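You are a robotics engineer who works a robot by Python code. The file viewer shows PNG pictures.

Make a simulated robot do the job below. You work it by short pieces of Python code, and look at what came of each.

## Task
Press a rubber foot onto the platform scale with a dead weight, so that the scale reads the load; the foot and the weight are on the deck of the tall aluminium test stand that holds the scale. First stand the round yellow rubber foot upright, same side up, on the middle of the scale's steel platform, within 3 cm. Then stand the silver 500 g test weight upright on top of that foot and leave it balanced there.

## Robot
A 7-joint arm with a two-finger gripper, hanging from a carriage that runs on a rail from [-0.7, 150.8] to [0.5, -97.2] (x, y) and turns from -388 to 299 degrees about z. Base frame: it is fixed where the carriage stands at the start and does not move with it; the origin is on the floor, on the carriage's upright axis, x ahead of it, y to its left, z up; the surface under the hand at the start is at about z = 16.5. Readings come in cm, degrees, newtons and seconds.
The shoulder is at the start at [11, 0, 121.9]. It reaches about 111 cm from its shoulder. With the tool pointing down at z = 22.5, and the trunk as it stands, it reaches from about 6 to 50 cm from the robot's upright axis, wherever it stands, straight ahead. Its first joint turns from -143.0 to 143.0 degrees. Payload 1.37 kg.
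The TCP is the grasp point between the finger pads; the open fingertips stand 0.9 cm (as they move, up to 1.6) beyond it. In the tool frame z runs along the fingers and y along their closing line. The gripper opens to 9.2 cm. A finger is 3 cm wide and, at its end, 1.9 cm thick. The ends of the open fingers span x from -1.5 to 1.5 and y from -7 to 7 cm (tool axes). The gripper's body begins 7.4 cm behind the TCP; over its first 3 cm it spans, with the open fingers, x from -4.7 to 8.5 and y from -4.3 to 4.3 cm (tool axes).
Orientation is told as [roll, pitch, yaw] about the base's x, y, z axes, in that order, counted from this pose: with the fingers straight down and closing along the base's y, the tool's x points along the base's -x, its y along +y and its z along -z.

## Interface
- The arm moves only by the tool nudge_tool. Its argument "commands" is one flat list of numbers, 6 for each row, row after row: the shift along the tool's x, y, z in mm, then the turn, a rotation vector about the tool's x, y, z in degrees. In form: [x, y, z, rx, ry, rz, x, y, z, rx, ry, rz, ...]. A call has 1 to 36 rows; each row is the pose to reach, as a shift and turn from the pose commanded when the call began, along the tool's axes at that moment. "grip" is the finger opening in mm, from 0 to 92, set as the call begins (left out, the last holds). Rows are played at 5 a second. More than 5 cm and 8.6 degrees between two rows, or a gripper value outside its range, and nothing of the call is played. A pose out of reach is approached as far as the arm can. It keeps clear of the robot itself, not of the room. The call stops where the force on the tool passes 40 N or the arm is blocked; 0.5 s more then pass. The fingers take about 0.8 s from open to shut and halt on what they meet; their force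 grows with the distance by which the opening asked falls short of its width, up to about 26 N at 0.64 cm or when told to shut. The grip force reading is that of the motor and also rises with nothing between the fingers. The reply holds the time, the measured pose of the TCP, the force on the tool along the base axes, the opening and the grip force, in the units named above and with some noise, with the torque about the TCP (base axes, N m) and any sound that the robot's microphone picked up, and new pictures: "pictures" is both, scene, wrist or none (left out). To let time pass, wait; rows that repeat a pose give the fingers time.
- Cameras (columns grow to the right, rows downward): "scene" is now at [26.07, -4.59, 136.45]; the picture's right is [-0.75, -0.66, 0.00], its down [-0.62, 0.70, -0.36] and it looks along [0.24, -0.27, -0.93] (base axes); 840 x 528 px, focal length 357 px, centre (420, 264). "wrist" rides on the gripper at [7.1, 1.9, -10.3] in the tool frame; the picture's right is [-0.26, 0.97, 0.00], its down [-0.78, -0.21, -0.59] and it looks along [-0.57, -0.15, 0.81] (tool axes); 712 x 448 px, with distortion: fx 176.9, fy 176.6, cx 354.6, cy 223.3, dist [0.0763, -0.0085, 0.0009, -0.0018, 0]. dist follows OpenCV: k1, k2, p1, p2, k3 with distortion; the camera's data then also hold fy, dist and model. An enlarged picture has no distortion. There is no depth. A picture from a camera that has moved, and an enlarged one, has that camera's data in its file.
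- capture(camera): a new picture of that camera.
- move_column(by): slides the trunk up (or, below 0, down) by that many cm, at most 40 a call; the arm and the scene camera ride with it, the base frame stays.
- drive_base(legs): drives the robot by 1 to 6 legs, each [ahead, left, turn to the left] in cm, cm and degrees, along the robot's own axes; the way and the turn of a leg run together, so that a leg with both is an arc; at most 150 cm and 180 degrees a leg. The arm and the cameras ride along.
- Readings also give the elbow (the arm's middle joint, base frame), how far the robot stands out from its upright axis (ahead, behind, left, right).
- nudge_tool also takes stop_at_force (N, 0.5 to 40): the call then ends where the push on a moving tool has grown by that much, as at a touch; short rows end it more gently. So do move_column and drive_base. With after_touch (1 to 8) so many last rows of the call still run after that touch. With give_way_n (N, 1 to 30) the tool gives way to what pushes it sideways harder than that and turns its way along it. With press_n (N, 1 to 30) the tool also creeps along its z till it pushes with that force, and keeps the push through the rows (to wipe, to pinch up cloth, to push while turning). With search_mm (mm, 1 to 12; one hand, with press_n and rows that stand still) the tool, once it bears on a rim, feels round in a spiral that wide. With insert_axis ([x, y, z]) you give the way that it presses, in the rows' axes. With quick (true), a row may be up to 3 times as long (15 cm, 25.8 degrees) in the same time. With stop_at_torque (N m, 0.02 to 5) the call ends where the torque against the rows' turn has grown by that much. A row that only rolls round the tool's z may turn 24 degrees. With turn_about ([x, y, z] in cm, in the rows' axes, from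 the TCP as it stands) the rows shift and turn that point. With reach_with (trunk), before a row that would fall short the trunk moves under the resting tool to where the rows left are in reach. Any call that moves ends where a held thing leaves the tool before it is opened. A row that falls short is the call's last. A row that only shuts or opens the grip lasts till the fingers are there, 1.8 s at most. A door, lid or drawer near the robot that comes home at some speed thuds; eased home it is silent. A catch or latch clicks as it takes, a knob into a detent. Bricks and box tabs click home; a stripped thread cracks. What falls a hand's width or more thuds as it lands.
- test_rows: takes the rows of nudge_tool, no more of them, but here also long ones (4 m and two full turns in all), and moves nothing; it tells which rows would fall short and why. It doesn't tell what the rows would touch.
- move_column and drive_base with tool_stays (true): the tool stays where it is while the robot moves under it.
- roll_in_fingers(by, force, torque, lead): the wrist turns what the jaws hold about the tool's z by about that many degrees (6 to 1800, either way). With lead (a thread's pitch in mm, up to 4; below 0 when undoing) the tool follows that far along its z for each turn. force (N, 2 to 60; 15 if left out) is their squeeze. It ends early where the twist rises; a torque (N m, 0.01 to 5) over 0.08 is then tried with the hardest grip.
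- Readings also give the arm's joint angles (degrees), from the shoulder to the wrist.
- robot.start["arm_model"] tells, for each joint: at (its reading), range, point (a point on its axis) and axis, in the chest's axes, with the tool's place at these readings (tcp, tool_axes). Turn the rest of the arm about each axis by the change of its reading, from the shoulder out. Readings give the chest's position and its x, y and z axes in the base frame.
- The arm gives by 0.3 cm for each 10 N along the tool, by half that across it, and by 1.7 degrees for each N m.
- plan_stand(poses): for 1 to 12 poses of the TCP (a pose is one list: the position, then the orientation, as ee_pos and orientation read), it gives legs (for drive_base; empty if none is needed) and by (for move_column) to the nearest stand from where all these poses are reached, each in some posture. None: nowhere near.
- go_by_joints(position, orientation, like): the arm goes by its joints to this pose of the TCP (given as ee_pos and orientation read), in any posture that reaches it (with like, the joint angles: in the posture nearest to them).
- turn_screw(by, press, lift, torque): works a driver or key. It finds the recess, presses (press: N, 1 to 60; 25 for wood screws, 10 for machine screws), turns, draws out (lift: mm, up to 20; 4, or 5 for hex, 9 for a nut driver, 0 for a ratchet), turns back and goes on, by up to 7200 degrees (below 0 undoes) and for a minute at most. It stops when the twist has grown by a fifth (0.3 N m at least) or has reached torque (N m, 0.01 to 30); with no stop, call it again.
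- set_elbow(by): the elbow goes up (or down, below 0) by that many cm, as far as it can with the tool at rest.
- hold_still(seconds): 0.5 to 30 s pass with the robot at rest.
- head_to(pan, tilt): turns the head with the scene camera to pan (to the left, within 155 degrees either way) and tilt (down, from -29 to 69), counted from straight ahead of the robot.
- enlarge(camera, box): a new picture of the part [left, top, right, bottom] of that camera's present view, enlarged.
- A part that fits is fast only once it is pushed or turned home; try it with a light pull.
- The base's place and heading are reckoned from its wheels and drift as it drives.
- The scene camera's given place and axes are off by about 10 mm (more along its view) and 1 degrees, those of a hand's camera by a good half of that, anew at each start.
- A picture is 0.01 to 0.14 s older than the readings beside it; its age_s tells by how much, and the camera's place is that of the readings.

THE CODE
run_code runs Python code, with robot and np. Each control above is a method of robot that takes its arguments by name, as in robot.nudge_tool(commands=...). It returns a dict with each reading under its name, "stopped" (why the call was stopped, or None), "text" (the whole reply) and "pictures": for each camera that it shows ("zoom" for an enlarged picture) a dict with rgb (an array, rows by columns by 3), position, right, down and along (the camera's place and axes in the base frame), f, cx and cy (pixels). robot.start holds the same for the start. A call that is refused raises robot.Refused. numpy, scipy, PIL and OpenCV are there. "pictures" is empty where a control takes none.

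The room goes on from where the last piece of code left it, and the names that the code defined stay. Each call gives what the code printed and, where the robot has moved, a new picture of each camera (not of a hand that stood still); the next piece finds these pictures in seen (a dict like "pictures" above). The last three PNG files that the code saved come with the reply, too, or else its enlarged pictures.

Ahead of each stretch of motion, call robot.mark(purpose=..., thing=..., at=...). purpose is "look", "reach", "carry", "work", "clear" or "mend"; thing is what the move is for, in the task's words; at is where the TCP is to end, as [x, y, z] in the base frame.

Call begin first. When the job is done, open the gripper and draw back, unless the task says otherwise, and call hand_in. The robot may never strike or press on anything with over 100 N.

Request:
begin()

```text
The code runs in /workdir/runs/start0.
clock: 0.0
ee_pos: [61.19, -7.8, 53.35]
orientation: [0.0, 0.0, 0.0]
ft_force: [1.0, -0.1, -0.2]
ft_torque: [-0.02, 0.02, 0.02]
width: 9.14
gripper_force: 0.1
joint angles: [-7.4, 7.0, 18.3, 22.6, 36.7, -37.1, 7.7]
elbow: [39.08, -10.77, 77.25]
trunk travel left (down, up): [-5.0, 53.1]
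robot x, y, heading: [0.0, -0.35, -0.2]
stands out: [67.1, 14.0, 10.0, 17.9]
chest position: [-0.03, -0.07, 113.34]
chest axes: [[1.0, 0.0, 0.0], [0.0, 1.0, 0.0], [0.0, 0.0, 1.0]]
head pan, tilt: [-48.4, 68.8]
at 0 s; pictures: scene, wrist
```

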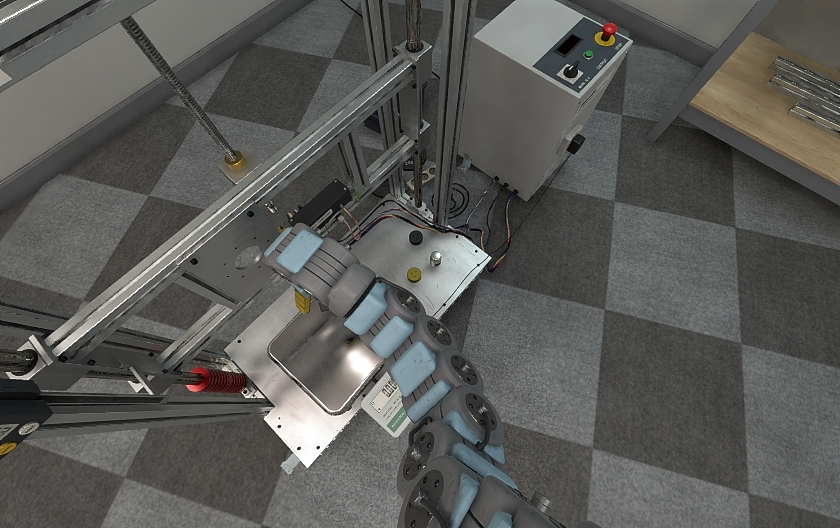

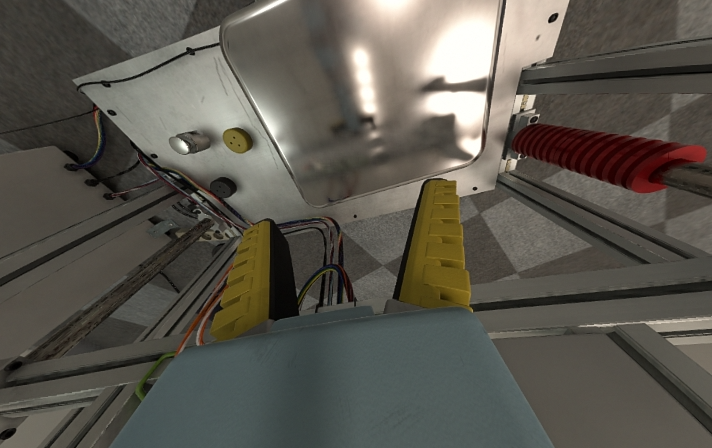

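```python
from PIL import Image
s=robot.start
print(s.keys())
print(s['arm_model'])
for k,p in s['pictures'].items():
    print(k,{a:b for a,b in p.items() if a!='rgb'})
z1=robot.enlarge(camera='scene',box=[380,210,480,300])
z2=robot.enlarge(camera='wrist',box=[150,100,290,220])
z3=robot.enlarge(camera='scene',box=[200,160,520,480])
for i,z in enumerate([z1,z2,z3]):
    p=z['pictures']['zoom']
    print({a:b for a,b in p.items() if a!='rgb'},p['rgb'].shape)
    Image.fromarray(p['rgb']).save(f'z{i}.png')
```

```text
dict_keys(['stopped', 'text', 'clock', 'ee_pos', 'orientation', 'ft_force', 'ft_torque', 'width', 'gripper_force', 'joint angles', 'elbow', 'trunk travel left (down, up)', 'robot x, y, heading', 'stands out', 'chest position', 'chest axes', 'head pan, tilt', 'pictures', 'arm_model'])
{'at': [-7.43, 7.03, 18.28, 22.6, 36.66, -37.13, 7.69], 'range': [[-141.0, 141.0], [-24.0, 37.0], [-36.0, 36.0], [-17.0, 37.0], [-164.0, 164.0], [-39.0, 39.0], [-172.0, 172.0]], 'point': [[11.0, 0.0, 8.5], [13.47, 0.32, -13.38], [18.48, -1.18, -25.78], [38.67, -10.86, -36.19], [44.97, -10.01, -33.7], [61.17, -7.82, -38.76], [61.17, -7.82, -44.76]], 'axis': [[0.0, 0.0, -1.0], [0.3882, -2.9748, 0.0], [-1.8505, -0.2415, -0.7194], [-0.4341, -3.2968, 2.2232], [0.9227, 0.1245, 0.3648], [0.4012, -2.973, -0.0003], [0.0002, 0.0001, -1.0]], 'slides': [False, False, False, False, False, False, False], 'tcp': [61.17, -7.82, -60.06], 'tool_axes': [[-1.0, 0.0, -0.0002], [0.0, 1.0, 0.0001], [0.0002, 0.0001, -1.0]]}
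scene {'position': array([ 26.07,  -4.59, 136.45]), 'right': array([-0.748 , -0.6637,  0.    ]), 'down': array([-0.6186,  0.6971, -0.3624]), 'along': array([ 0.2405, -0.271 , -0.932 ]), 'f': 356.8, 'cx': 420.0, 'cy': 264.0, 'age_s': 0.034}
wrist {'position': array([53.94, -5.82, 63.54]), 'right': array([ 0.2621,  0.9651, -0.0013]), 'down': array([ 0.7795, -0.2109,  0.5897]), 'along': array([ 0.5689, -0.1556, -0.8076]), 'f': 176.9, 'cx': 354.6, 'cy': 223.3, 'fy': 176.6, 'dist': array([ 0.0763, -0.0085,  0.0009, -0.0018,  0.    ]), 'model': 'radial', 'age_s': 0.037}
{'position': array([ 26.07,  -4.59, 136.45]), 'right': array([-0.748 , -0.6637,  0.    ]), 'down': array([-0.6186,  0.6971, -0.3624]), 'along': array([ 0.2405, -0.271 , -0.932 ]), 'f': 2093.5, 'cx': 361.3, 'cy': 316.8, 'age_s': 0.034} (528, 840, 3)
{'position': array([53.94, -5.82, 63.54]), 'right': array([ 0.2621,  0.9651, -0.0013]), 'down': array([ 0.7795, -0.2109,  0.5897]), 'along': array([ 0.5689, -0.1556, -0.8076]), 'f': 687.9, 'cx': 844.1, 'cy': 461.6, 'age_s': 0.037} (449, 712, 3)
{'position': array([ 26.07,  -4.59, 136.45]), 'right': array([-0.748 , -0.6637,  0.    ]), 'down': array([-0.6186,  0.6971, -0.3624]), 'along': array([ 0.2405, -0.271 , -0.932 ]), 'f': 588.8, 'cx': 519.0, 'cy': 171.6, 'age_s': 0.034} (528, 840, 3)
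at 0 s; pictures: z0.png, z1.png, z2.png
```

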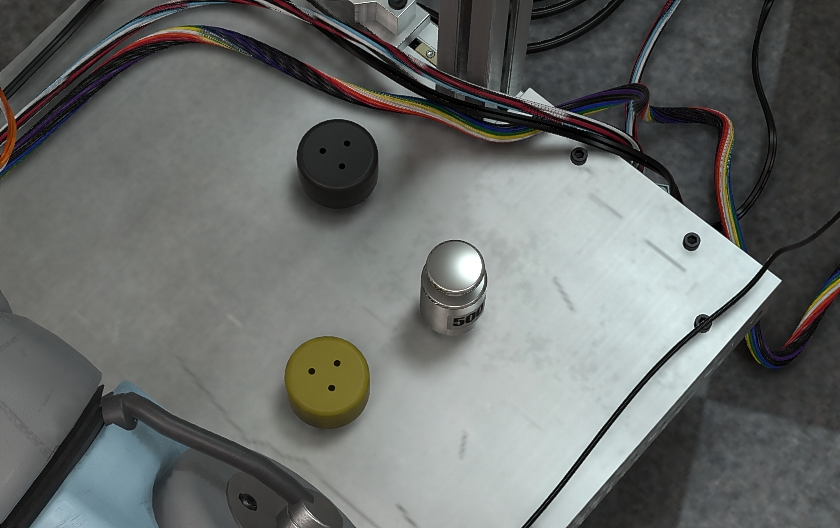

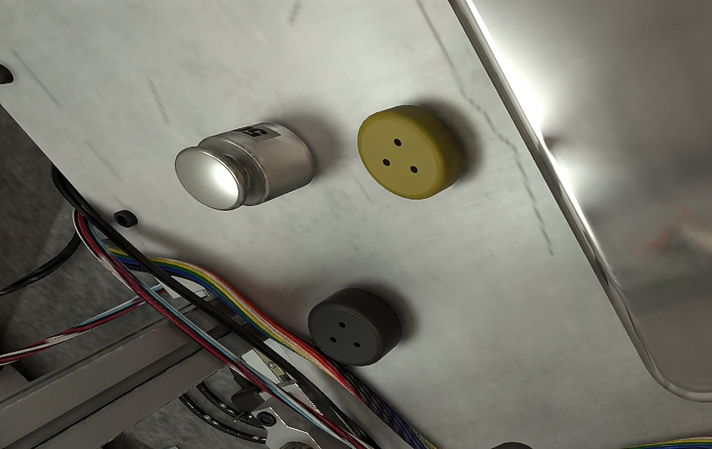

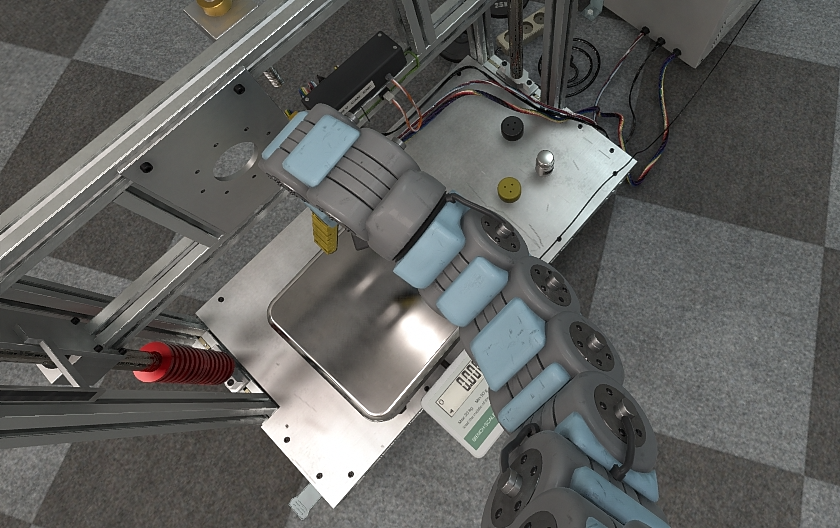

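```python
import cv2
from scipy.spatial.transform import Rotation as R
def ray(p,u,v):
    if 'dist' in p:
        K=np.array([[p['f'],0,p['cx']],[0,p['fy'],p['cy']],[0,0,1]])
        x,y=cv2.undistortPointsIter(np.array([[[u,v]]],float),K,np.array(p['dist']),None,None,(3,100,1e-9))[0,0]
    else:
        x=(u-p['cx'])/p['f'];y=(v-p['cy'])/p['f']
    d=x*np.array(p['right'])+y*np.array(p['down'])+np.array(p['along'])
    return np.array(p['position'],float),d/np.linalg.norm(d)
def tri(*rs):
    A=np.zeros((3,3));b=np.zeros(3)
    for o,d in rs:
        M=np.eye(3)-np.outer(d,d);A+=M;b+=M@o
    X=np.linalg.solve(A,b)
    return X,[round(float(np.linalg.norm(np.cross(X-o,d))),2) for o,d in rs]
def onz(p,u,v,z):
    o,d=ray(p,u,v);return o+d*(z-o[2])/d[2]
def proj(p,X):
    X=np.array(X,float)-p['position']
    c=np.array([X@p['right'],X@p['down'],X@p['along']])
    if 'dist' in p:
        K=np.array([[p['f'],0,p['cx']],[0,p['fy'],p['cy']],[0,0,1]])
        return cv2.projectPoints(c[None],np.zeros(3),np.zeros(3),K,np.array(p['dist']))[0][0,0]
    return np.array([p['cx']+p['f']*c[0]/c[2],p['cy']+p['f']*c[1]/c[2]])
np.set_printoptions(precision=2,suppress=True)
a=z1['pictures']['zoom'];b=z2['pictures']['zoom'];c=z3['pictures']['zoom']
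print('yellow',tri(ray(a,326.7,374),ray(b,399,158)))
print('black',tri(ray(a,337,153.3),ray(b,344,336.3)))
print('weight top',tri(ray(a,455,264),ray(b,208,178)))
print('screw',tri(ray(a,579,154),ray(b,124,218)))
S0=s['pictures']['scene'];W0=s['pictures']['wrist']
print('corner',tri(ray(a,781,280),ray(W0,74,79)))
for nm,cam,box in [('a','wrist',[200,0,580,240]),('b','scene',[240,280,420,450]),('c','scene',[0,0,460,420])]:
    z=robot.enlarge(camera=cam,box=box)['pictures']['zoom'];globals()['Z'+nm]=z
    Image.fromarray(z['rgb']).save(f'z{nm}.png')
```

```text
yellow (array([ 56.06, -35.1 ,  17.78]), [0.29, 0.29])
black (array([ 65.31, -46.21,  18.29]), [0.33, 0.33])
weight top (array([ 54.  , -44.38,  21.31]), [0.17, 0.17])
screw (array([ 54.59, -57.57,  15.24]), [0.26, 0.26])
corner (array([ 39.58, -59.67,  14.15]), [0.13, 0.13])
at 0 s; pictures: za.png, zb.png, zc.png
```

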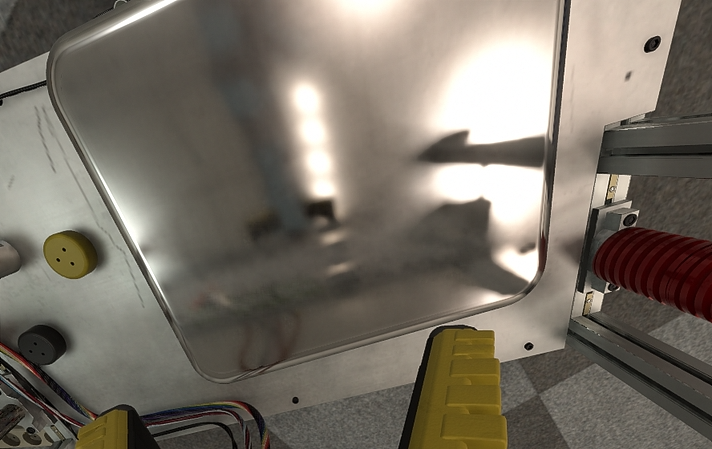

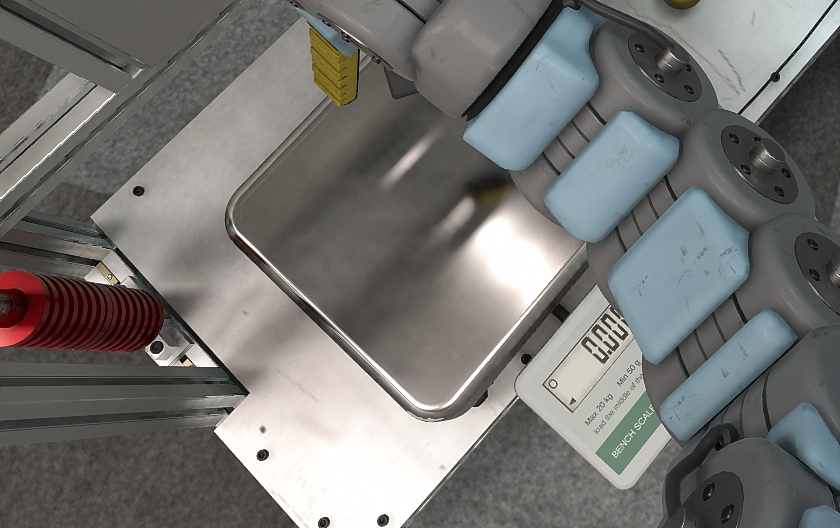

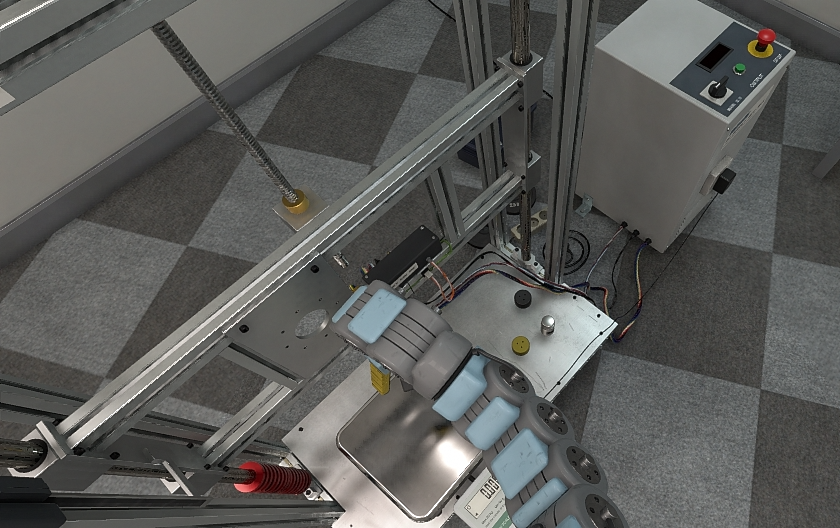

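```python
print('plat corner',tri(ray(Zb,229,215),ray(Za,533,290)))
print('deck corner',tri(ray(Zb,91,216),ray(Za,565,348)))
print('screw',tri(ray(Zb,138,190),ray(Za,528,346)))
print('screw2',tri(ray(Zb,262,455),ray(Za,652,44)))
for z in [16.5,20,23,26]:
    print(z,[onz(Zb,*q,z) for q in [(226,215),(425,420),(585,245),(335,100)]],[onz(Za,*q,z) for q in [(540,290),(210,382),(52,50),(566,0)]])
print('finger',tri(ray(Zb,342,102),ray(W0,441,181)))
print(robot.plan_stand(poses=[[56,-35,18,0,0,0],[54,-44,20,0,0,0],[58,-10,26,0,0,0],[58,-10,36,0,0,0]])['text'])
for P in [[56,-35,18,0,0,0],[54,-44,20,0,0,0],[58,-10,26,0,0,0],[58,-10,36,0,0,0]]:
    print(P,robot.plan_stand(poses=[P])['text'])
```

```text
plat corner (array([70.37, 14.36, 27.38]), [0.35, 0.35])
deck corner (array([85.63, 26.04, 16.35]), [0.27, 0.27])
screw (array([84.26, 21.12, 15.87]), [0.23, 0.23])
screw2 (array([54.47, 29.79, 14.47]), [0.17, 0.17])
16.5 [array([74.63, 16.5 , 16.5 ]), array([44.15, 16.27, 16.5 ]), array([43.95, -6.58, 16.5 ]), array([75.34,  0.48, 16.5 ])] [array([76.05, 21.33, 16.5 ]), array([ 77.73, -25.8 ,  16.5 ]), array([ 40.27, -25.75,  16.5 ]), array([49.52, 20.23, 16.5 ])]
20 [array([73.21, 15.88, 20.  ]), array([43.62, 15.66, 20.  ]), array([43.43, -6.52, 20.  ]), array([73.9 ,  0.33, 20.  ])] [array([74.4 , 19.31, 20.  ]), array([ 75.96, -24.32,  20.  ]), array([ 41.29, -24.26,  20.  ]), array([49.85, 18.29, 20.  ])]
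23 [array([72.  , 15.35, 23.  ]), array([43.17, 15.14, 23.  ]), array([42.98, -6.47, 23.  ]), array([72.67,  0.2 , 23.  ])] [array([72.99, 17.58, 23.  ]), array([ 74.44, -23.04,  23.  ]), array([ 42.16, -22.99,  23.  ]), array([50.13, 16.63, 23.  ])]
26 [array([70.78, 14.83, 26.  ]), array([42.71, 14.62, 26.  ]), array([42.53, -6.42, 26.  ]), array([71.44,  0.08, 26.  ])] [array([71.58, 15.85, 26.  ]), array([ 72.92, -21.77,  26.  ]), array([ 43.03, -21.72,  26.  ]), array([50.42, 14.97, 26.  ])]
finger (array([60.46, -1.26, 51.44]), [0.01, 0.01])
legs: None
by: None
[56, -35, 18, 0, 0, 0] legs: None
by: None
[54, -44, 20, 0, 0, 0] legs: None
by: None
[58, -10, 26, 0, 0, 0] legs: None
by: None
[58, -10, 36, 0, 0, 0] legs: []
by: 0.0
at 0 s; pictures: scene, wrist
```

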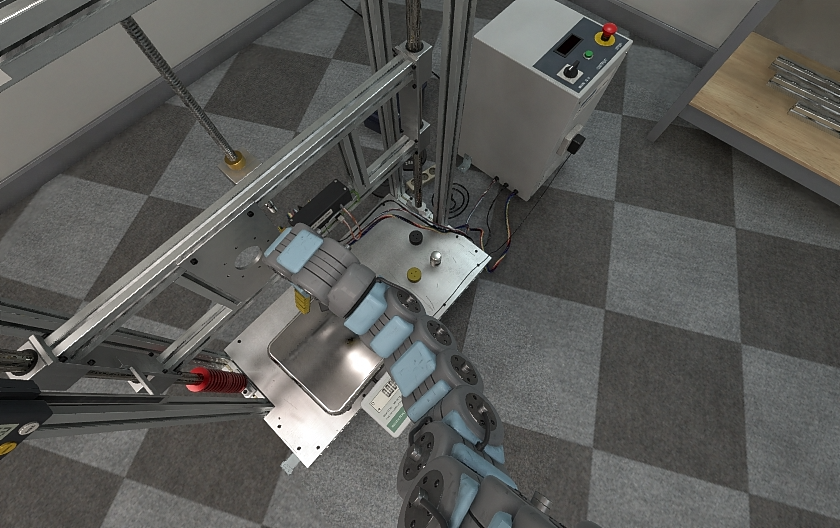

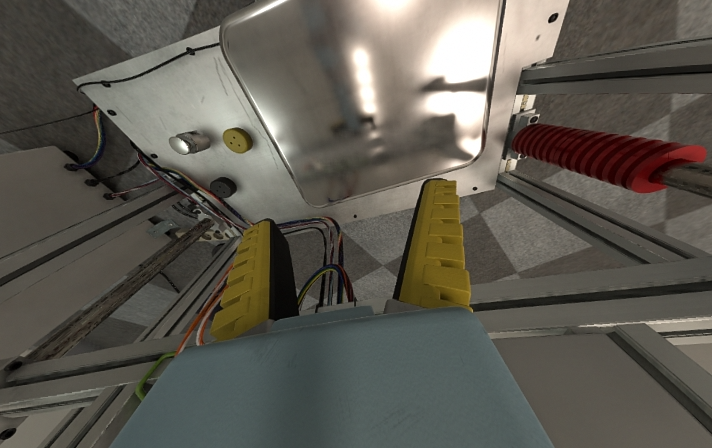

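```python
for pit in [-10,-15,-20,-25,-30,-40]:
    out=[]
    for P in [[56,-35,17.5],[54,-44,19],[57,-3.5,28.5]]:
        r=robot.plan_stand(poses=[P+[0,pit,0]])
        out.append((r['legs'],r['by']))
    print(pit,out)
```

```text
-10 [(None, None), (None, None), ([], 0.0)]
-15 [(None, None), (None, None), ([], 0.0)]
-20 [(None, None), (None, None), ([], 0.0)]
-25 [(None, None), (None, None), ([], 0.0)]
-30 [(None, None), (None, None), ([], 0.0)]
-40 [(None, None), (None, None), ([], 0.0)]
at 0 s; pictures: scene, wrist
```

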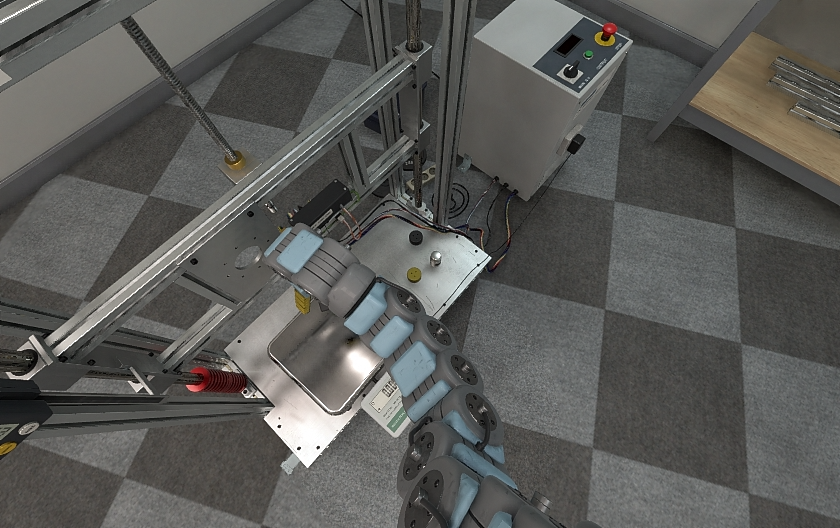

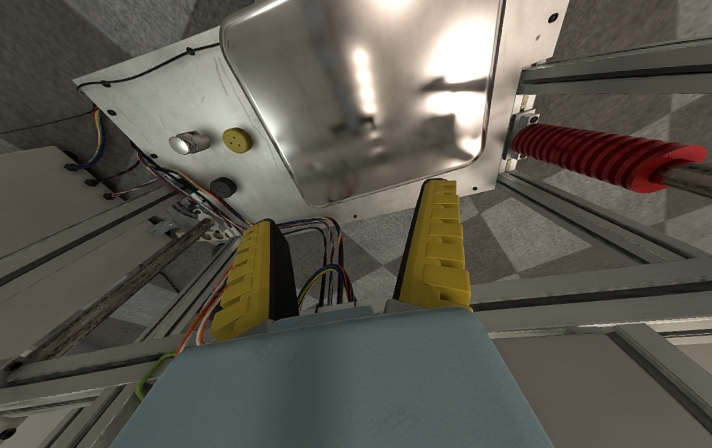

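```python
R0=np.diag([-1.,1,-1])
def Rm(o): return R.from_euler('xyz',o,degrees=True).as_matrix()@R0
def row(p0,o0,p1,o1):
    A=Rm(o0);B=Rm(o1)
    return list(A.T@(np.array(p1,float)-p0)*10)+list(R.from_matrix(A.T@B).as_rotvec(degrees=True))
p0=np.array(s['ee_pos']);o0=[0,0,0]
for P in [[56,-0.35,22.5],[54,-0.35,24]]:
  for pit in [0,-10,-15,-20,-25,-30,-40]:
    r=robot.test_rows(commands=[float(x) for x in row(p0,o0,P,[0,pit,0])])
    print(P,pit,r['text'])
```

```text
[56, -0.35, 22.5] 0 would fall short: row 1 (row 1: the arm is stretched; short by 4.6 cm and 0.0 degrees; the last pose is in reach with the trunk moved by -5.0 cm; with reach_with the robot looks for a place from which the rows are in reach)
[56, -0.35, 22.5] -10 would fall short: row 1 (row 1: the arm is stretched; short by 1.3 cm and 0.0 degrees; the last pose is in reach with the trunk moved by -5.0 cm; with reach_with the robot looks for a place from which the rows are in reach)
[56, -0.35, 22.5] -15 would fall short: row 1 (row 1: the arm is stretched; short by 0.4 cm and 0.0 degrees; the last pose is in reach with the trunk moved by -5.0 cm; with reach_with the robot looks for a place from which the rows are in reach)
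[56, -0.35, 22.5] -20 every row is in reach
[56, -0.35, 22.5] -25 every row is in reach
[56, -0.35, 22.5] -30 every row is in reach
[56, -0.35, 22.5] -40 would fall short: row 1 (row 1: the arm is stretched; short by 0.3 cm and 0.0 degrees; the last pose is in reach with the trunk moved by -5.0 cm; with reach_with the robot looks for a place from which the rows are in reach)
[54, -0.35, 24] 0 would fall short: row 1 (row 1: the arm is stretched; short by 1.1 cm and 0.0 degrees; the last pose is in reach with the trunk moved by -5.0 cm; with reach_with the robot looks for a place from which the rows are in reach)
[54, -0.35, 24] -10 every row is in reach
[54, -0.35, 24] -15 every row is in reach
[54, -0.35, 24] -20 every row is in reach
[54, -0.35, 24] -25 every row is in reach
[54, -0.35, 24] -30 every row is in reach
[54, -0.35, 24] -40 every row is in reach
at 0 s; pictures: scene, wrist
```

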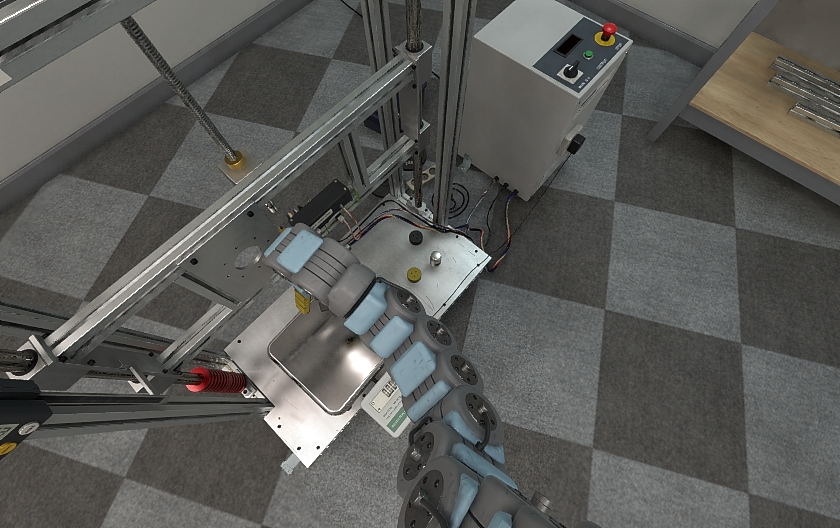

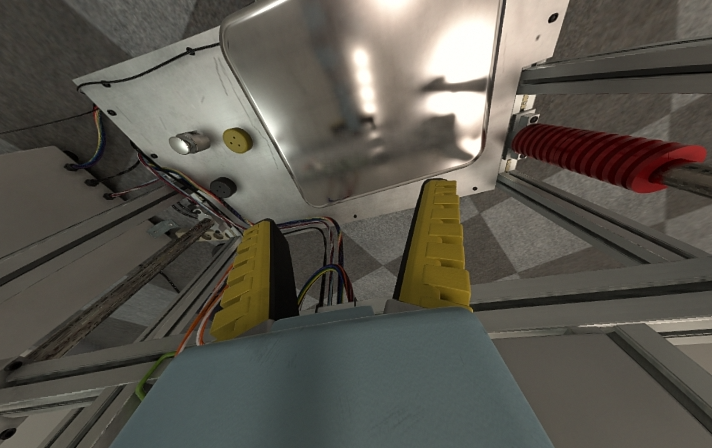

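```python
print('left rod base',onz(S0,243,384,17),'right rod base',onz(S0,419,205,15))
print('right front post',onz(S0,442,228,15))
for z in [60,70,80,90]:
    print(z,'beam L',onz(S0,32,358,z),'beam R',onz(S0,415,48,z),'box',onz(S0,350,195,z),onz(S0,300,225,z),'low R',onz(S0,417,128,z))
for zt in [18,19,19.5]: print('foot',zt,onz(b,399,158,zt),onz(a,326.7,374,zt))
for zt in [22,23,24]: print('wt',zt,onz(b,208,178,zt),onz(a,455,264,zt))
z=robot.enlarge(camera='scene',box=[200,100,460,300])['pictures']['zoom'];Image.fromarray(z['rgb']).save('zd.png')
z=robot.enlarge(camera='wrist',box=[0,150,400,448])['pictures']['zoom'];Image.fromarray(z['rgb']).save('ze.png')
z=robot.enlarge(camera='wrist',box=[160,110,270,175])['pictures']['zoom'];Zf=z;Image.fromarray(z['rgb']).save('zf.png')
```

```text
left rod base [71.81 28.59 17.  ] right rod base [ 74.1  -58.13  15.  ]
right front post [ 60.9  -56.44  15.  ]
60 beam L [92.36 42.61 60.  ] beam R [ 93.17 -77.94  60.  ] box [ 71.03 -29.03  60.  ] [ 74.02 -15.21  60.  ] low R [ 72.54 -55.74  60.  ]
70 beam L [83.69 36.44 70.  ] beam R [ 84.39 -68.35  70.  ] box [ 65.15 -25.84  70.  ] [ 67.75 -13.82  70.  ] low R [ 66.46 -49.05  70.  ]
80 beam L [75.02 30.26 80.  ] beam R [ 75.62 -58.75  80.  ] box [ 59.27 -22.64  80.  ] [ 61.47 -12.43  80.  ] low R [ 60.39 -42.36  80.  ]
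90 beam L [66.35 24.09 90.  ] beam R [ 66.84 -49.16  90.  ] box [ 53.39 -19.44  90.  ] [ 55.2  -11.04  90.  ] low R [ 54.31 -35.67  90.  ]
foot 18 [ 56.3  -35.14  18.  ] [ 55.74 -34.9   18.  ]
foot 19 [ 56.25 -34.5   19.  ] [ 55.49 -34.64  19.  ]
foot 19.5 [ 56.22 -34.17  19.5 ] [ 55.37 -34.51  19.5 ]
wt 22 [ 54.14 -43.86  22.  ] [ 53.68 -44.06  22.  ]
wt 23 [ 54.14 -42.94  23.  ] [ 53.44 -43.72  23.  ]
wt 24 [ 54.13 -42.03  24.  ] [ 53.2  -43.37  24.  ]
at 0 s; pictures: zd.png, ze.png, zf.png
```

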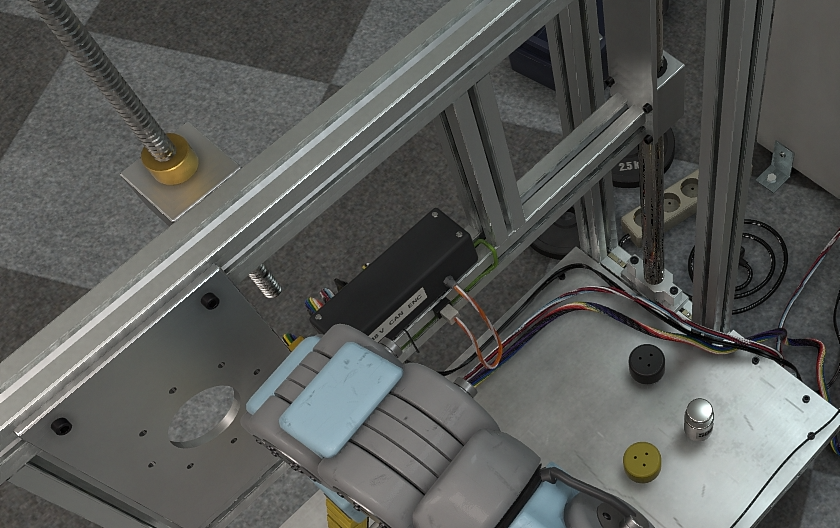

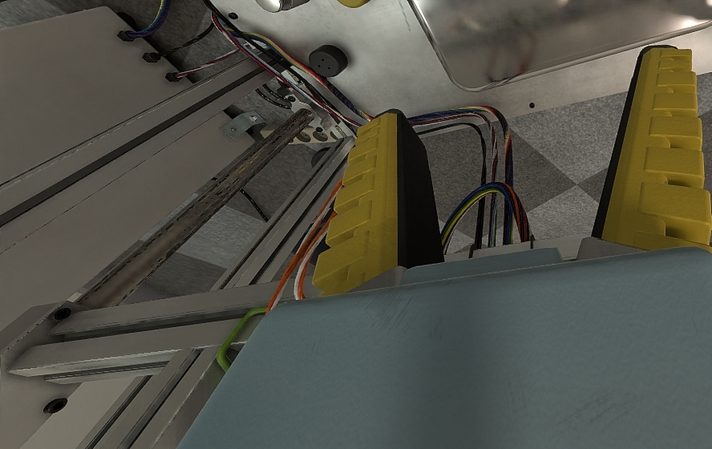

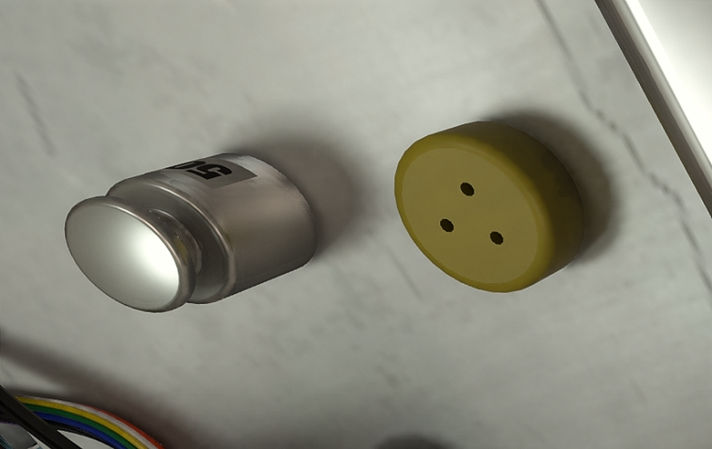

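```python
for cy in [-35,-38]:
  for P in [[56,-34.3,18],[54,-42.7,20],[57,-3.5,28.5],[57,-3.5,33]]:
    for o in [[0,-22,30],[0,-20,25],[0,-15,25]]:
        Q=np.array(P)+[0,-0.35-cy,5]
        r=robot.test_rows(commands=[float(x) for x in row(p0,o0,Q,o)])
        print(cy,P,o,r['text'][:100])
```

```text
-35 [56, -34.3, 18] [0, -22, 30] every row is in reach
-35 [56, -34.3, 18] [0, -20, 25] every row is in reach
-35 [56, -34.3, 18] [0, -15, 25] every row is in reach
-35 [54, -42.7, 20] [0, -22, 30] every row is in reach
-35 [54, -42.7, 20] [0, -20, 25] every row is in reach
-35 [54, -42.7, 20] [0, -15, 25] every row is in reach
-35 [57, -3.5, 28.5] [0, -22, 30] every row is in reach
-35 [57, -3.5, 28.5] [0, -20, 25] every row is in reach
-35 [57, -3.5, 28.5] [0, -15, 25] every row is in reach
-35 [57, -3.5, 33] [0, -22, 30] every row is in reach
-35 [57, -3.5, 33] [0, -20, 25] every row is in reach
-35 [57, -3.5, 33] [0, -15, 25] every row is in reach
-38 [56, -34.3, 18] [0, -22, 30] every row is in reach
-38 [56, -34.3, 18] [0, -20, 25] every row is in reach
-38 [56, -34.3, 18] [0, -15, 25] every row is in reach
-38 [54, -42.7, 20] [0, -22, 30] every row is in reach
-38 [54, -42.7, 20] [0, -20, 25] every row is in reach
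-38 [54, -42.7, 20] [0, -15, 25] every row is in reach
-38 [57, -3.5, 28.5] [0, -22, 30] every row is in reach
-38 [57, -3.5, 28.5] [0, -20, 25] every row is in reach
-38 [57, -3.5, 28.5] [0, -15, 25] every row is in reach
-38 [57, -3.5, 33] [0, -22, 30] every row is in reach
-38 [57, -3.5, 33] [0, -20, 25] every row is in reach
-38 [57, -3.5, 33] [0, -15, 25] every row is in reach
at 0 s; pictures: scene, wrist
```

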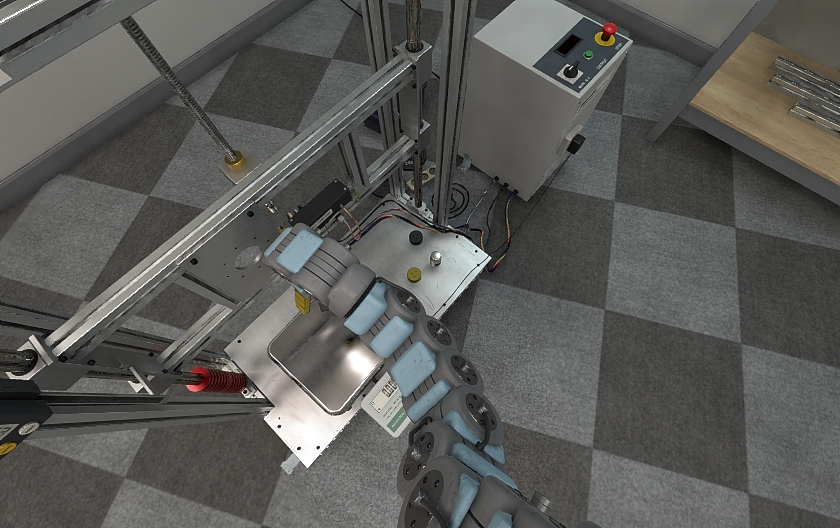

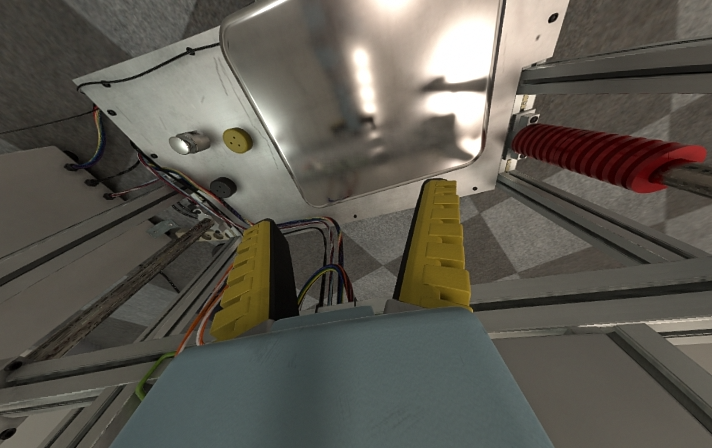

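```python
from scipy.spatial.transform import Slerp
from scipy.interpolate import CubicSpline
cur=s
def rows_to(pts,o1,n,start=None,hold=0,bez=False):
    st=start or cur
    p0=np.array(st['ee_pos'],float);A=Rm(st['orientation']);B=Rm(o1)
    P=np.vstack([p0]+[np.array(p,float) for p in pts])
    if bez:
        from math import comb
        t=np.linspace(0,1,200);m=len(P)-1
        C=sum(comb(m,i)*((1-t)**(m-i)*t**i)[:,None]*P[i] for i in range(m+1))
    else: C=P
    L=np.r_[0,np.cumsum(np.linalg.norm(np.diff(C,axis=0),axis=1))]
    rv=R.from_matrix(A.T@B).as_rotvec(degrees=True)
    out=[];path=[]
    for i in range(1,n+1):
        u=i/n;u=u*u*(3-2*u)
        p=np.array([np.interp(u*L[-1],L,C[:,k]) for k in range(3)]);path.append(p)
        out+=list(A.T@(p-p0)*10)+list(rv*u)
    out+=out[-6:]*hold
    return [float(x) for x in out],np.array(path)
OG=[0,-18,25]
cmd,path=rows_to([[51,-3,42]],OG,9)
t=robot.test_rows(commands=cmd)['text'];print(t)
if 'every row' in t:
    robot.mark(purpose='reach',thing='yellow rubber foot',at=[56,-34.3,18.5])
    cur=robot.nudge_tool(commands=cmd,grip=76,pictures='both');r1=cur;print(cur['text'])
    Image.fromarray(cur['pictures']['wrist']['rgb']).save('w1.png')
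    Image.fromarray(cur['pictures']['scene']['rgb']).save('s1.png')
    if cur['stopped'] is None and cur['stands out'][0]<60:
        cur=robot.drive_base(legs=[[0,-34,0]]);r2=cur;print(cur['text'])
        if cur['stopped'] is None:
            cur=robot.move_column(by=cur['trunk travel left (down, up)'][0]);print(cur['text'])
```

```text
every row is in reach
clock: 2.3
ee_pos: [51.15, -2.9, 41.88]
orientation: [0.0, -17.7, 24.9]
ft_force: [-0.1, -0.2, 0.4]
ft_torque: [-0.04, 0.03, 0.0]
width: 7.66
gripper_force: 0.9
joint angles: [-10.9, -3.0, 21.1, 25.1, 43.9, -23.7, -7.4]
elbow: [22.93, -13.33, 70.66]
joints allow a turn about the tool's z of: [260.0, -180.0]
trunk travel left (down, up): [-5.0, 53.1]
robot x, y, heading: [0.0, -0.35, -0.2]
stands out: [55.1, 14.0, 10.0, 21.3]
chest position: [-0.02, -0.07, 113.36]
chest axes: [[1.0, 0.0, 0.0001], [0.0, 1.0, 0.0], [-0.0001, 0.0, 1.0]]
head pan, tilt: [-48.4, 68.8]
clock: 4.8
ee_pos: [51.33, -37.39, 41.93]
orientation: [0.1, -17.7, 24.9]
ft_force: [0.6, -1.0, 0.5]
ft_torque: [-0.02, 0.0, 0.01]
width: 7.66
gripper_force: 1.1
joint angles: [-10.9, -3.0, 21.1, 25.1, 44.0, -23.7, -7.4]
elbow: [22.86, -47.71, 70.02]
trunk travel left (down, up): [-5.1, 53.0]
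robot x, y, heading: [-0.18, -34.39, -0.0]
stands out: [55.2, 14.0, 10.0, 21.3]
chest position: [0.14, -34.36, 113.33]
chest axes: [[1.0, 0.0015, 0.0001], [-0.0015, 1.0, -0.0001], [-0.0001, 0.0001, 1.0]]
head pan, tilt: [-48.4, 68.8]
clock: 6.1
ee_pos: [51.11, -37.3, 36.81]
orientation: [0.1, -17.8, 24.9]
ft_force: [0.9, 0.1, 0.0]
ft_torque: [0.0, 0.01, 0.02]
width: 7.66
gripper_force: 1.0
joint angles: [-10.9, -3.0, 21.1, 25.0, 43.9, -23.6, -7.5]
elbow: [22.98, -47.61, 65.49]
trunk travel left (down, up): [0.0, 58.1]
robot x, y, heading: [-0.18, -34.44, -0.0]
stands out: [55.1, 14.0, 10.0, 21.3]
chest position: [0.22, -34.27, 108.44]
chest axes: [[1.0, 0.0016, 0.0001], [-0.0016, 1.0, 0.0], [-0.0001, 0.0, 1.0]]
head pan, tilt: [-48.4, 68.8]
at 6 s; pictures: scene, wrist, w1.png, s1.png
```

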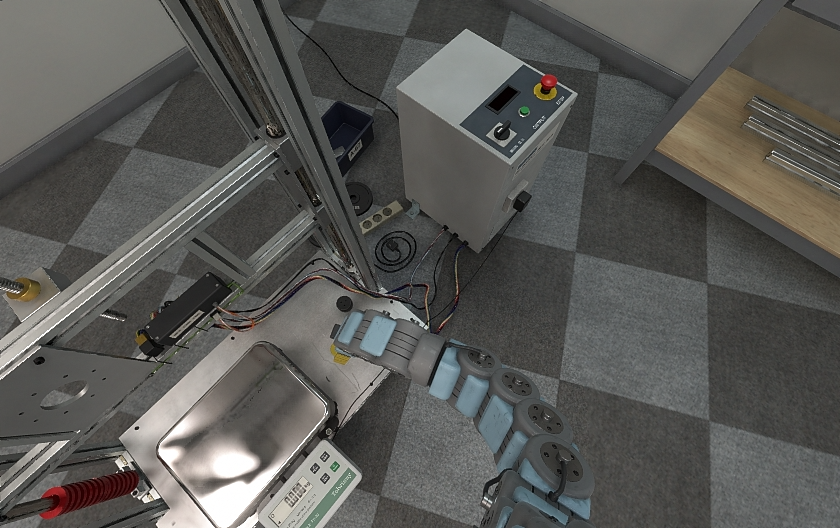

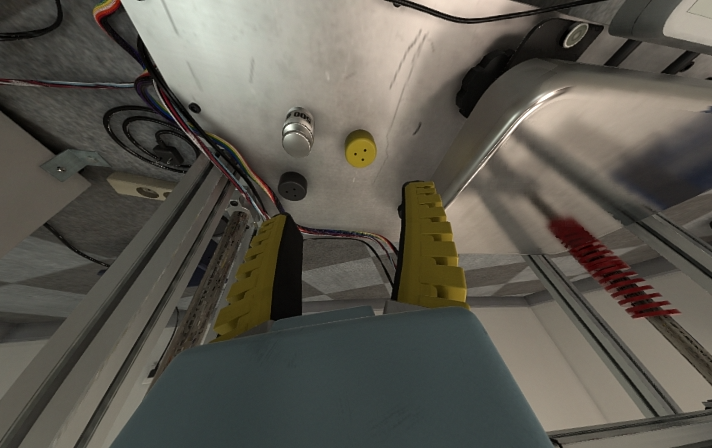

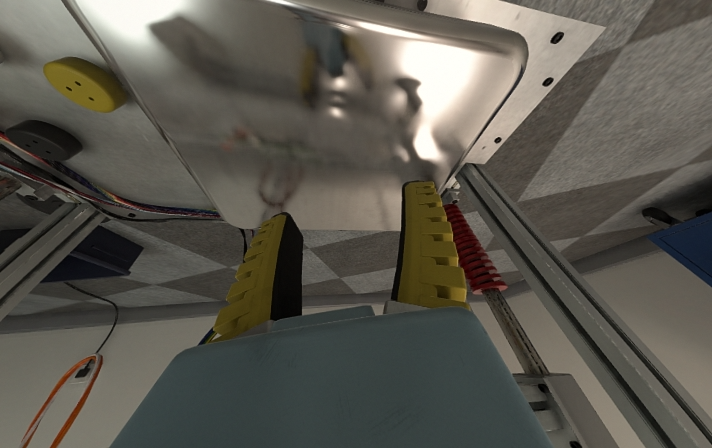

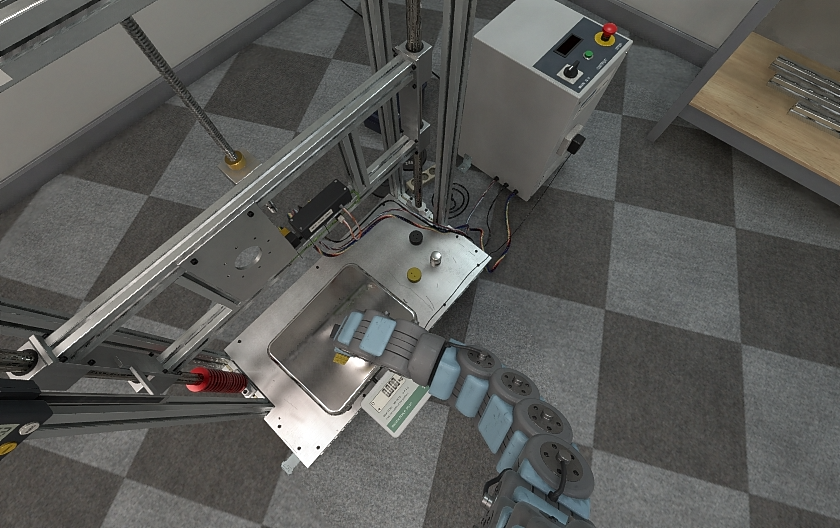

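```python
r3=cur;W3=seen['wrist'];S3=seen['scene'];W1=r1['pictures']['wrist'];S1=r1['pictures']['scene']
def enl(cam,box,nm):
    z=robot.enlarge(camera=cam,box=box)['pictures']['zoom'];Image.fromarray(z['rgb']).save(nm+'.png');return z
Zg=enl('wrist',[260,100,400,205],'zg')
Zh=enl('scene',[140,330,370,528],'zh')
Zi=enl('wrist',[330,120,392,175],'zi')
print({k:v for k,v in Zg.items() if k!='rgb'})
```

```text
{'position': array([ 41.47, -39.75,  44.55]), 'right': array([-0.18,  0.98,  0.08]), 'down': array([0.6 , 0.04, 0.8 ]), 'along': array([ 0.78,  0.19, -0.6 ]), 'f': 781.3, 'cx': 460.2, 'cy': 528.1, 'age_s': 0.043}
at 6 s; pictures: zg.png, zh.png, zi.png
```

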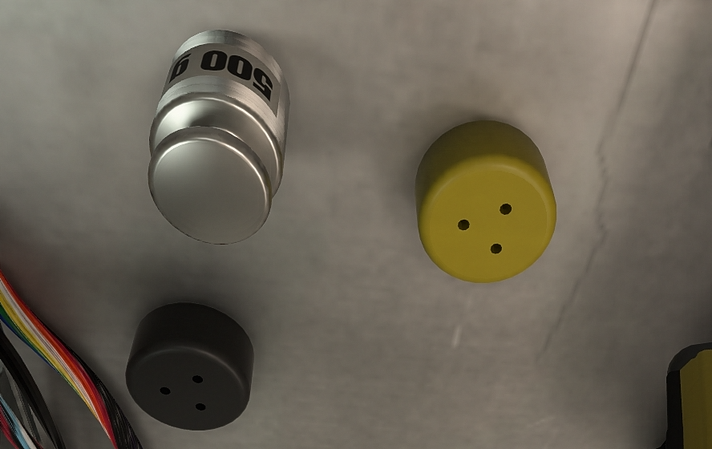

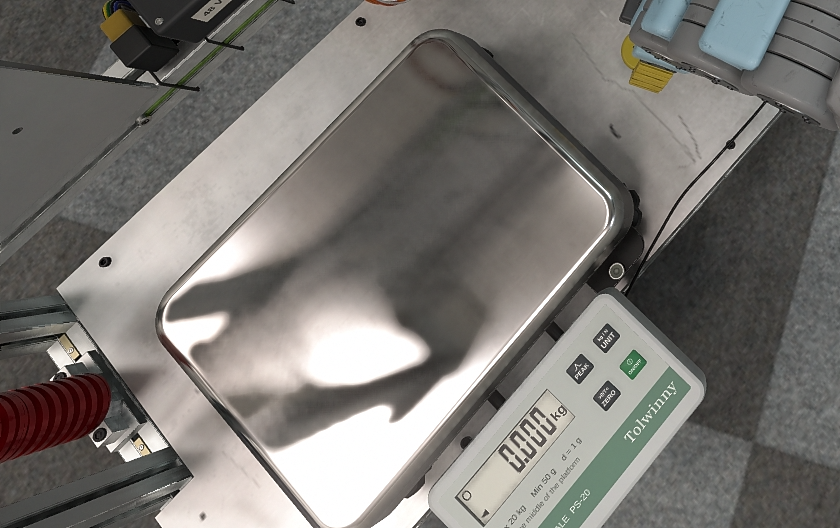

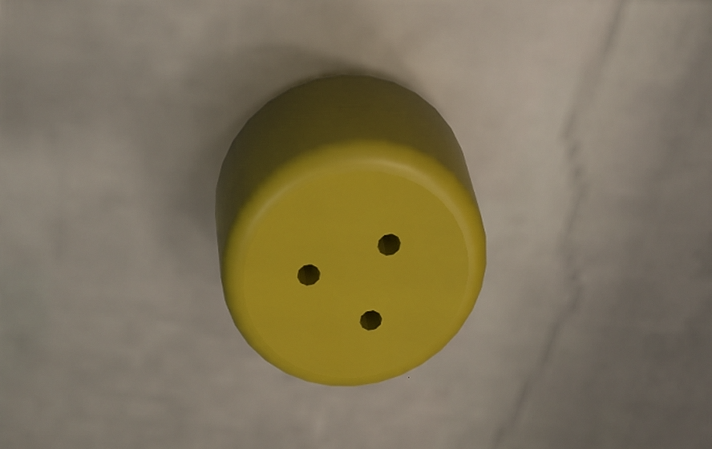

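```python
print('foot',tri(ray(Zf,470,217.3),ray(Zi,356,279.7)), tri(ray(Zf,470,217.3),ray(Zi,356,279.7),ray(W1,79,90.3)))
print('black',tri(ray(b,344,336.3),ray(Zg,187.5,392.3)))
print('wt',tri(ray(Zf,123,254),ray(Zg,210,190)))
print('screw',tri(ray(b,124,218),ray(W3,194,108)))
print('screw2',tri(ray(Za,652,44),ray(W1,498,140)))
for z in [19,19.5]:
    print(z,[onz(Zi,*q,z-0.3) for q in [(222,270),(487,255),(355,142),(350,386)]],onz(Zi,356,279.7,z))
for z in [16,16.5,17]: print('bottom front',onz(Zi,346,75,z),onz(Zg,225,30,z))
# platform, rectified
def rect(p,z,x0=35,x1=80,y0=-28,y1=22,k=10):
    xs=np.arange(x1,x0,-1/k);ys=np.arange(y1,y0,-1/k)
    X,Y=np.meshgrid(xs,ys,indexing='ij');P=np.stack([X,Y,np.full_like(X,z)],-1).reshape(-1,3)-p['position']
    c=np.stack([P@p['right'],P@p['down'],P@p['along']],-1)
    K=np.array([[p['f'],0,p['cx']],[0,p.get('fy',p['f']),p['cy']],[0,0,1]])
    uv=cv2.projectPoints(c,np.zeros(3),np.zeros(3),K,np.array(p.get('dist',np.zeros(5))))[0].reshape(len(xs),len(ys),2).astype(np.float32)
    return cv2.remap(np.ascontiguousarray(p['rgb']),uv[...,0],uv[...,1],cv2.INTER_LINEAR)
ims=[rect(p,27.5) for p in [S1,Zh,W0,W1,W3,r2['pictures']['scene']]]
Image.fromarray(np.vstack([np.hstack(ims[:3]),np.hstack(ims[3:])])).save('rect.png')
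```

```text
foot (array([ 56.24, -33.95,  19.89]), [0.04, 0.04]) (array([ 56.3 , -33.92,  19.77]), [0.11, 0.05, 0.1])
black (array([ 65.19, -44.8 ,  20.  ]), [0.01, 0.01])
wt (array([ 54.16, -42.83,  23.22]), [0.02, 0.02])
screw (array([ 54.77, -55.28,  17.51]), [0.02, 0.02])
screw2 (array([54.57, 27.69, 17.51]), [0.01, 0.01])
19 [array([ 57.13, -36.27,  18.7 ]), array([ 56.16, -31.3 ,  18.7 ]), array([ 54.36, -34.27,  18.7 ]), array([ 59.37, -33.31,  18.7 ])] [ 56.82 -33.76  19.  ]
19.5 [array([ 56.83, -36.33,  19.2 ]), array([ 55.88, -31.46,  19.2 ]), array([ 54.11, -34.38,  19.2 ]), array([ 59.02, -33.43,  19.2 ])] [ 56.52 -33.88  19.5 ]
bottom front [ 54.47 -34.14  16.  ] [ 52.85 -43.04  16.  ]
bottom front [ 54.24 -34.24  16.5 ] [ 52.65 -42.99  16.5 ]
bottom front [ 54.01 -34.34  17.  ] [ 52.45 -42.93  17.  ]
at 6 s; pictures: rect.png
```

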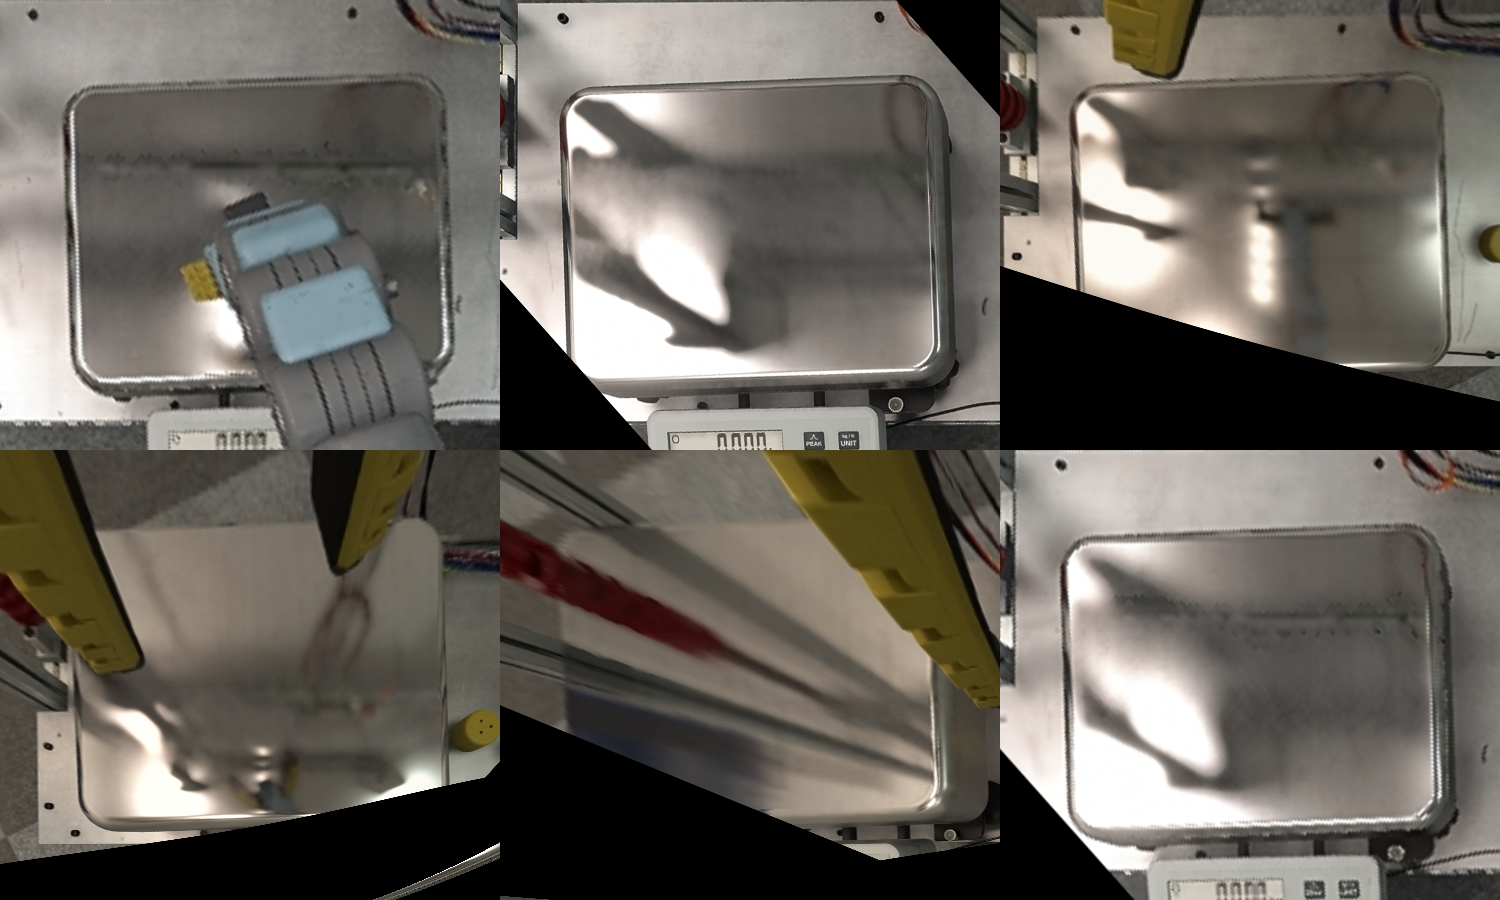

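```python
Zj=enl('wrist',[250,160,460,290],'zj')
im=Zj['rgb'].copy()
A=Rm(cur['orientation']);p=np.array(cur['ee_pos']);w=cur['width']/2
for sy in [-1,1]:
    pts=[proj(Zj,p+A@np.array([x,sy*w,z])) for x,z in [(1.5,-3),(1.5,1.15),(-1.5,1.15),(-1.5,-3)]]
    cv2.polylines(im,[np.int32(pts)],False,(255,0,0),1)
Image.fromarray(im).resize((1424,898)).save('zj.png')
print(A.T@(Zj['position']-p))
```

```text
[  6.94   1.85 -10.35]
at 6 s; pictures: zj.png
```

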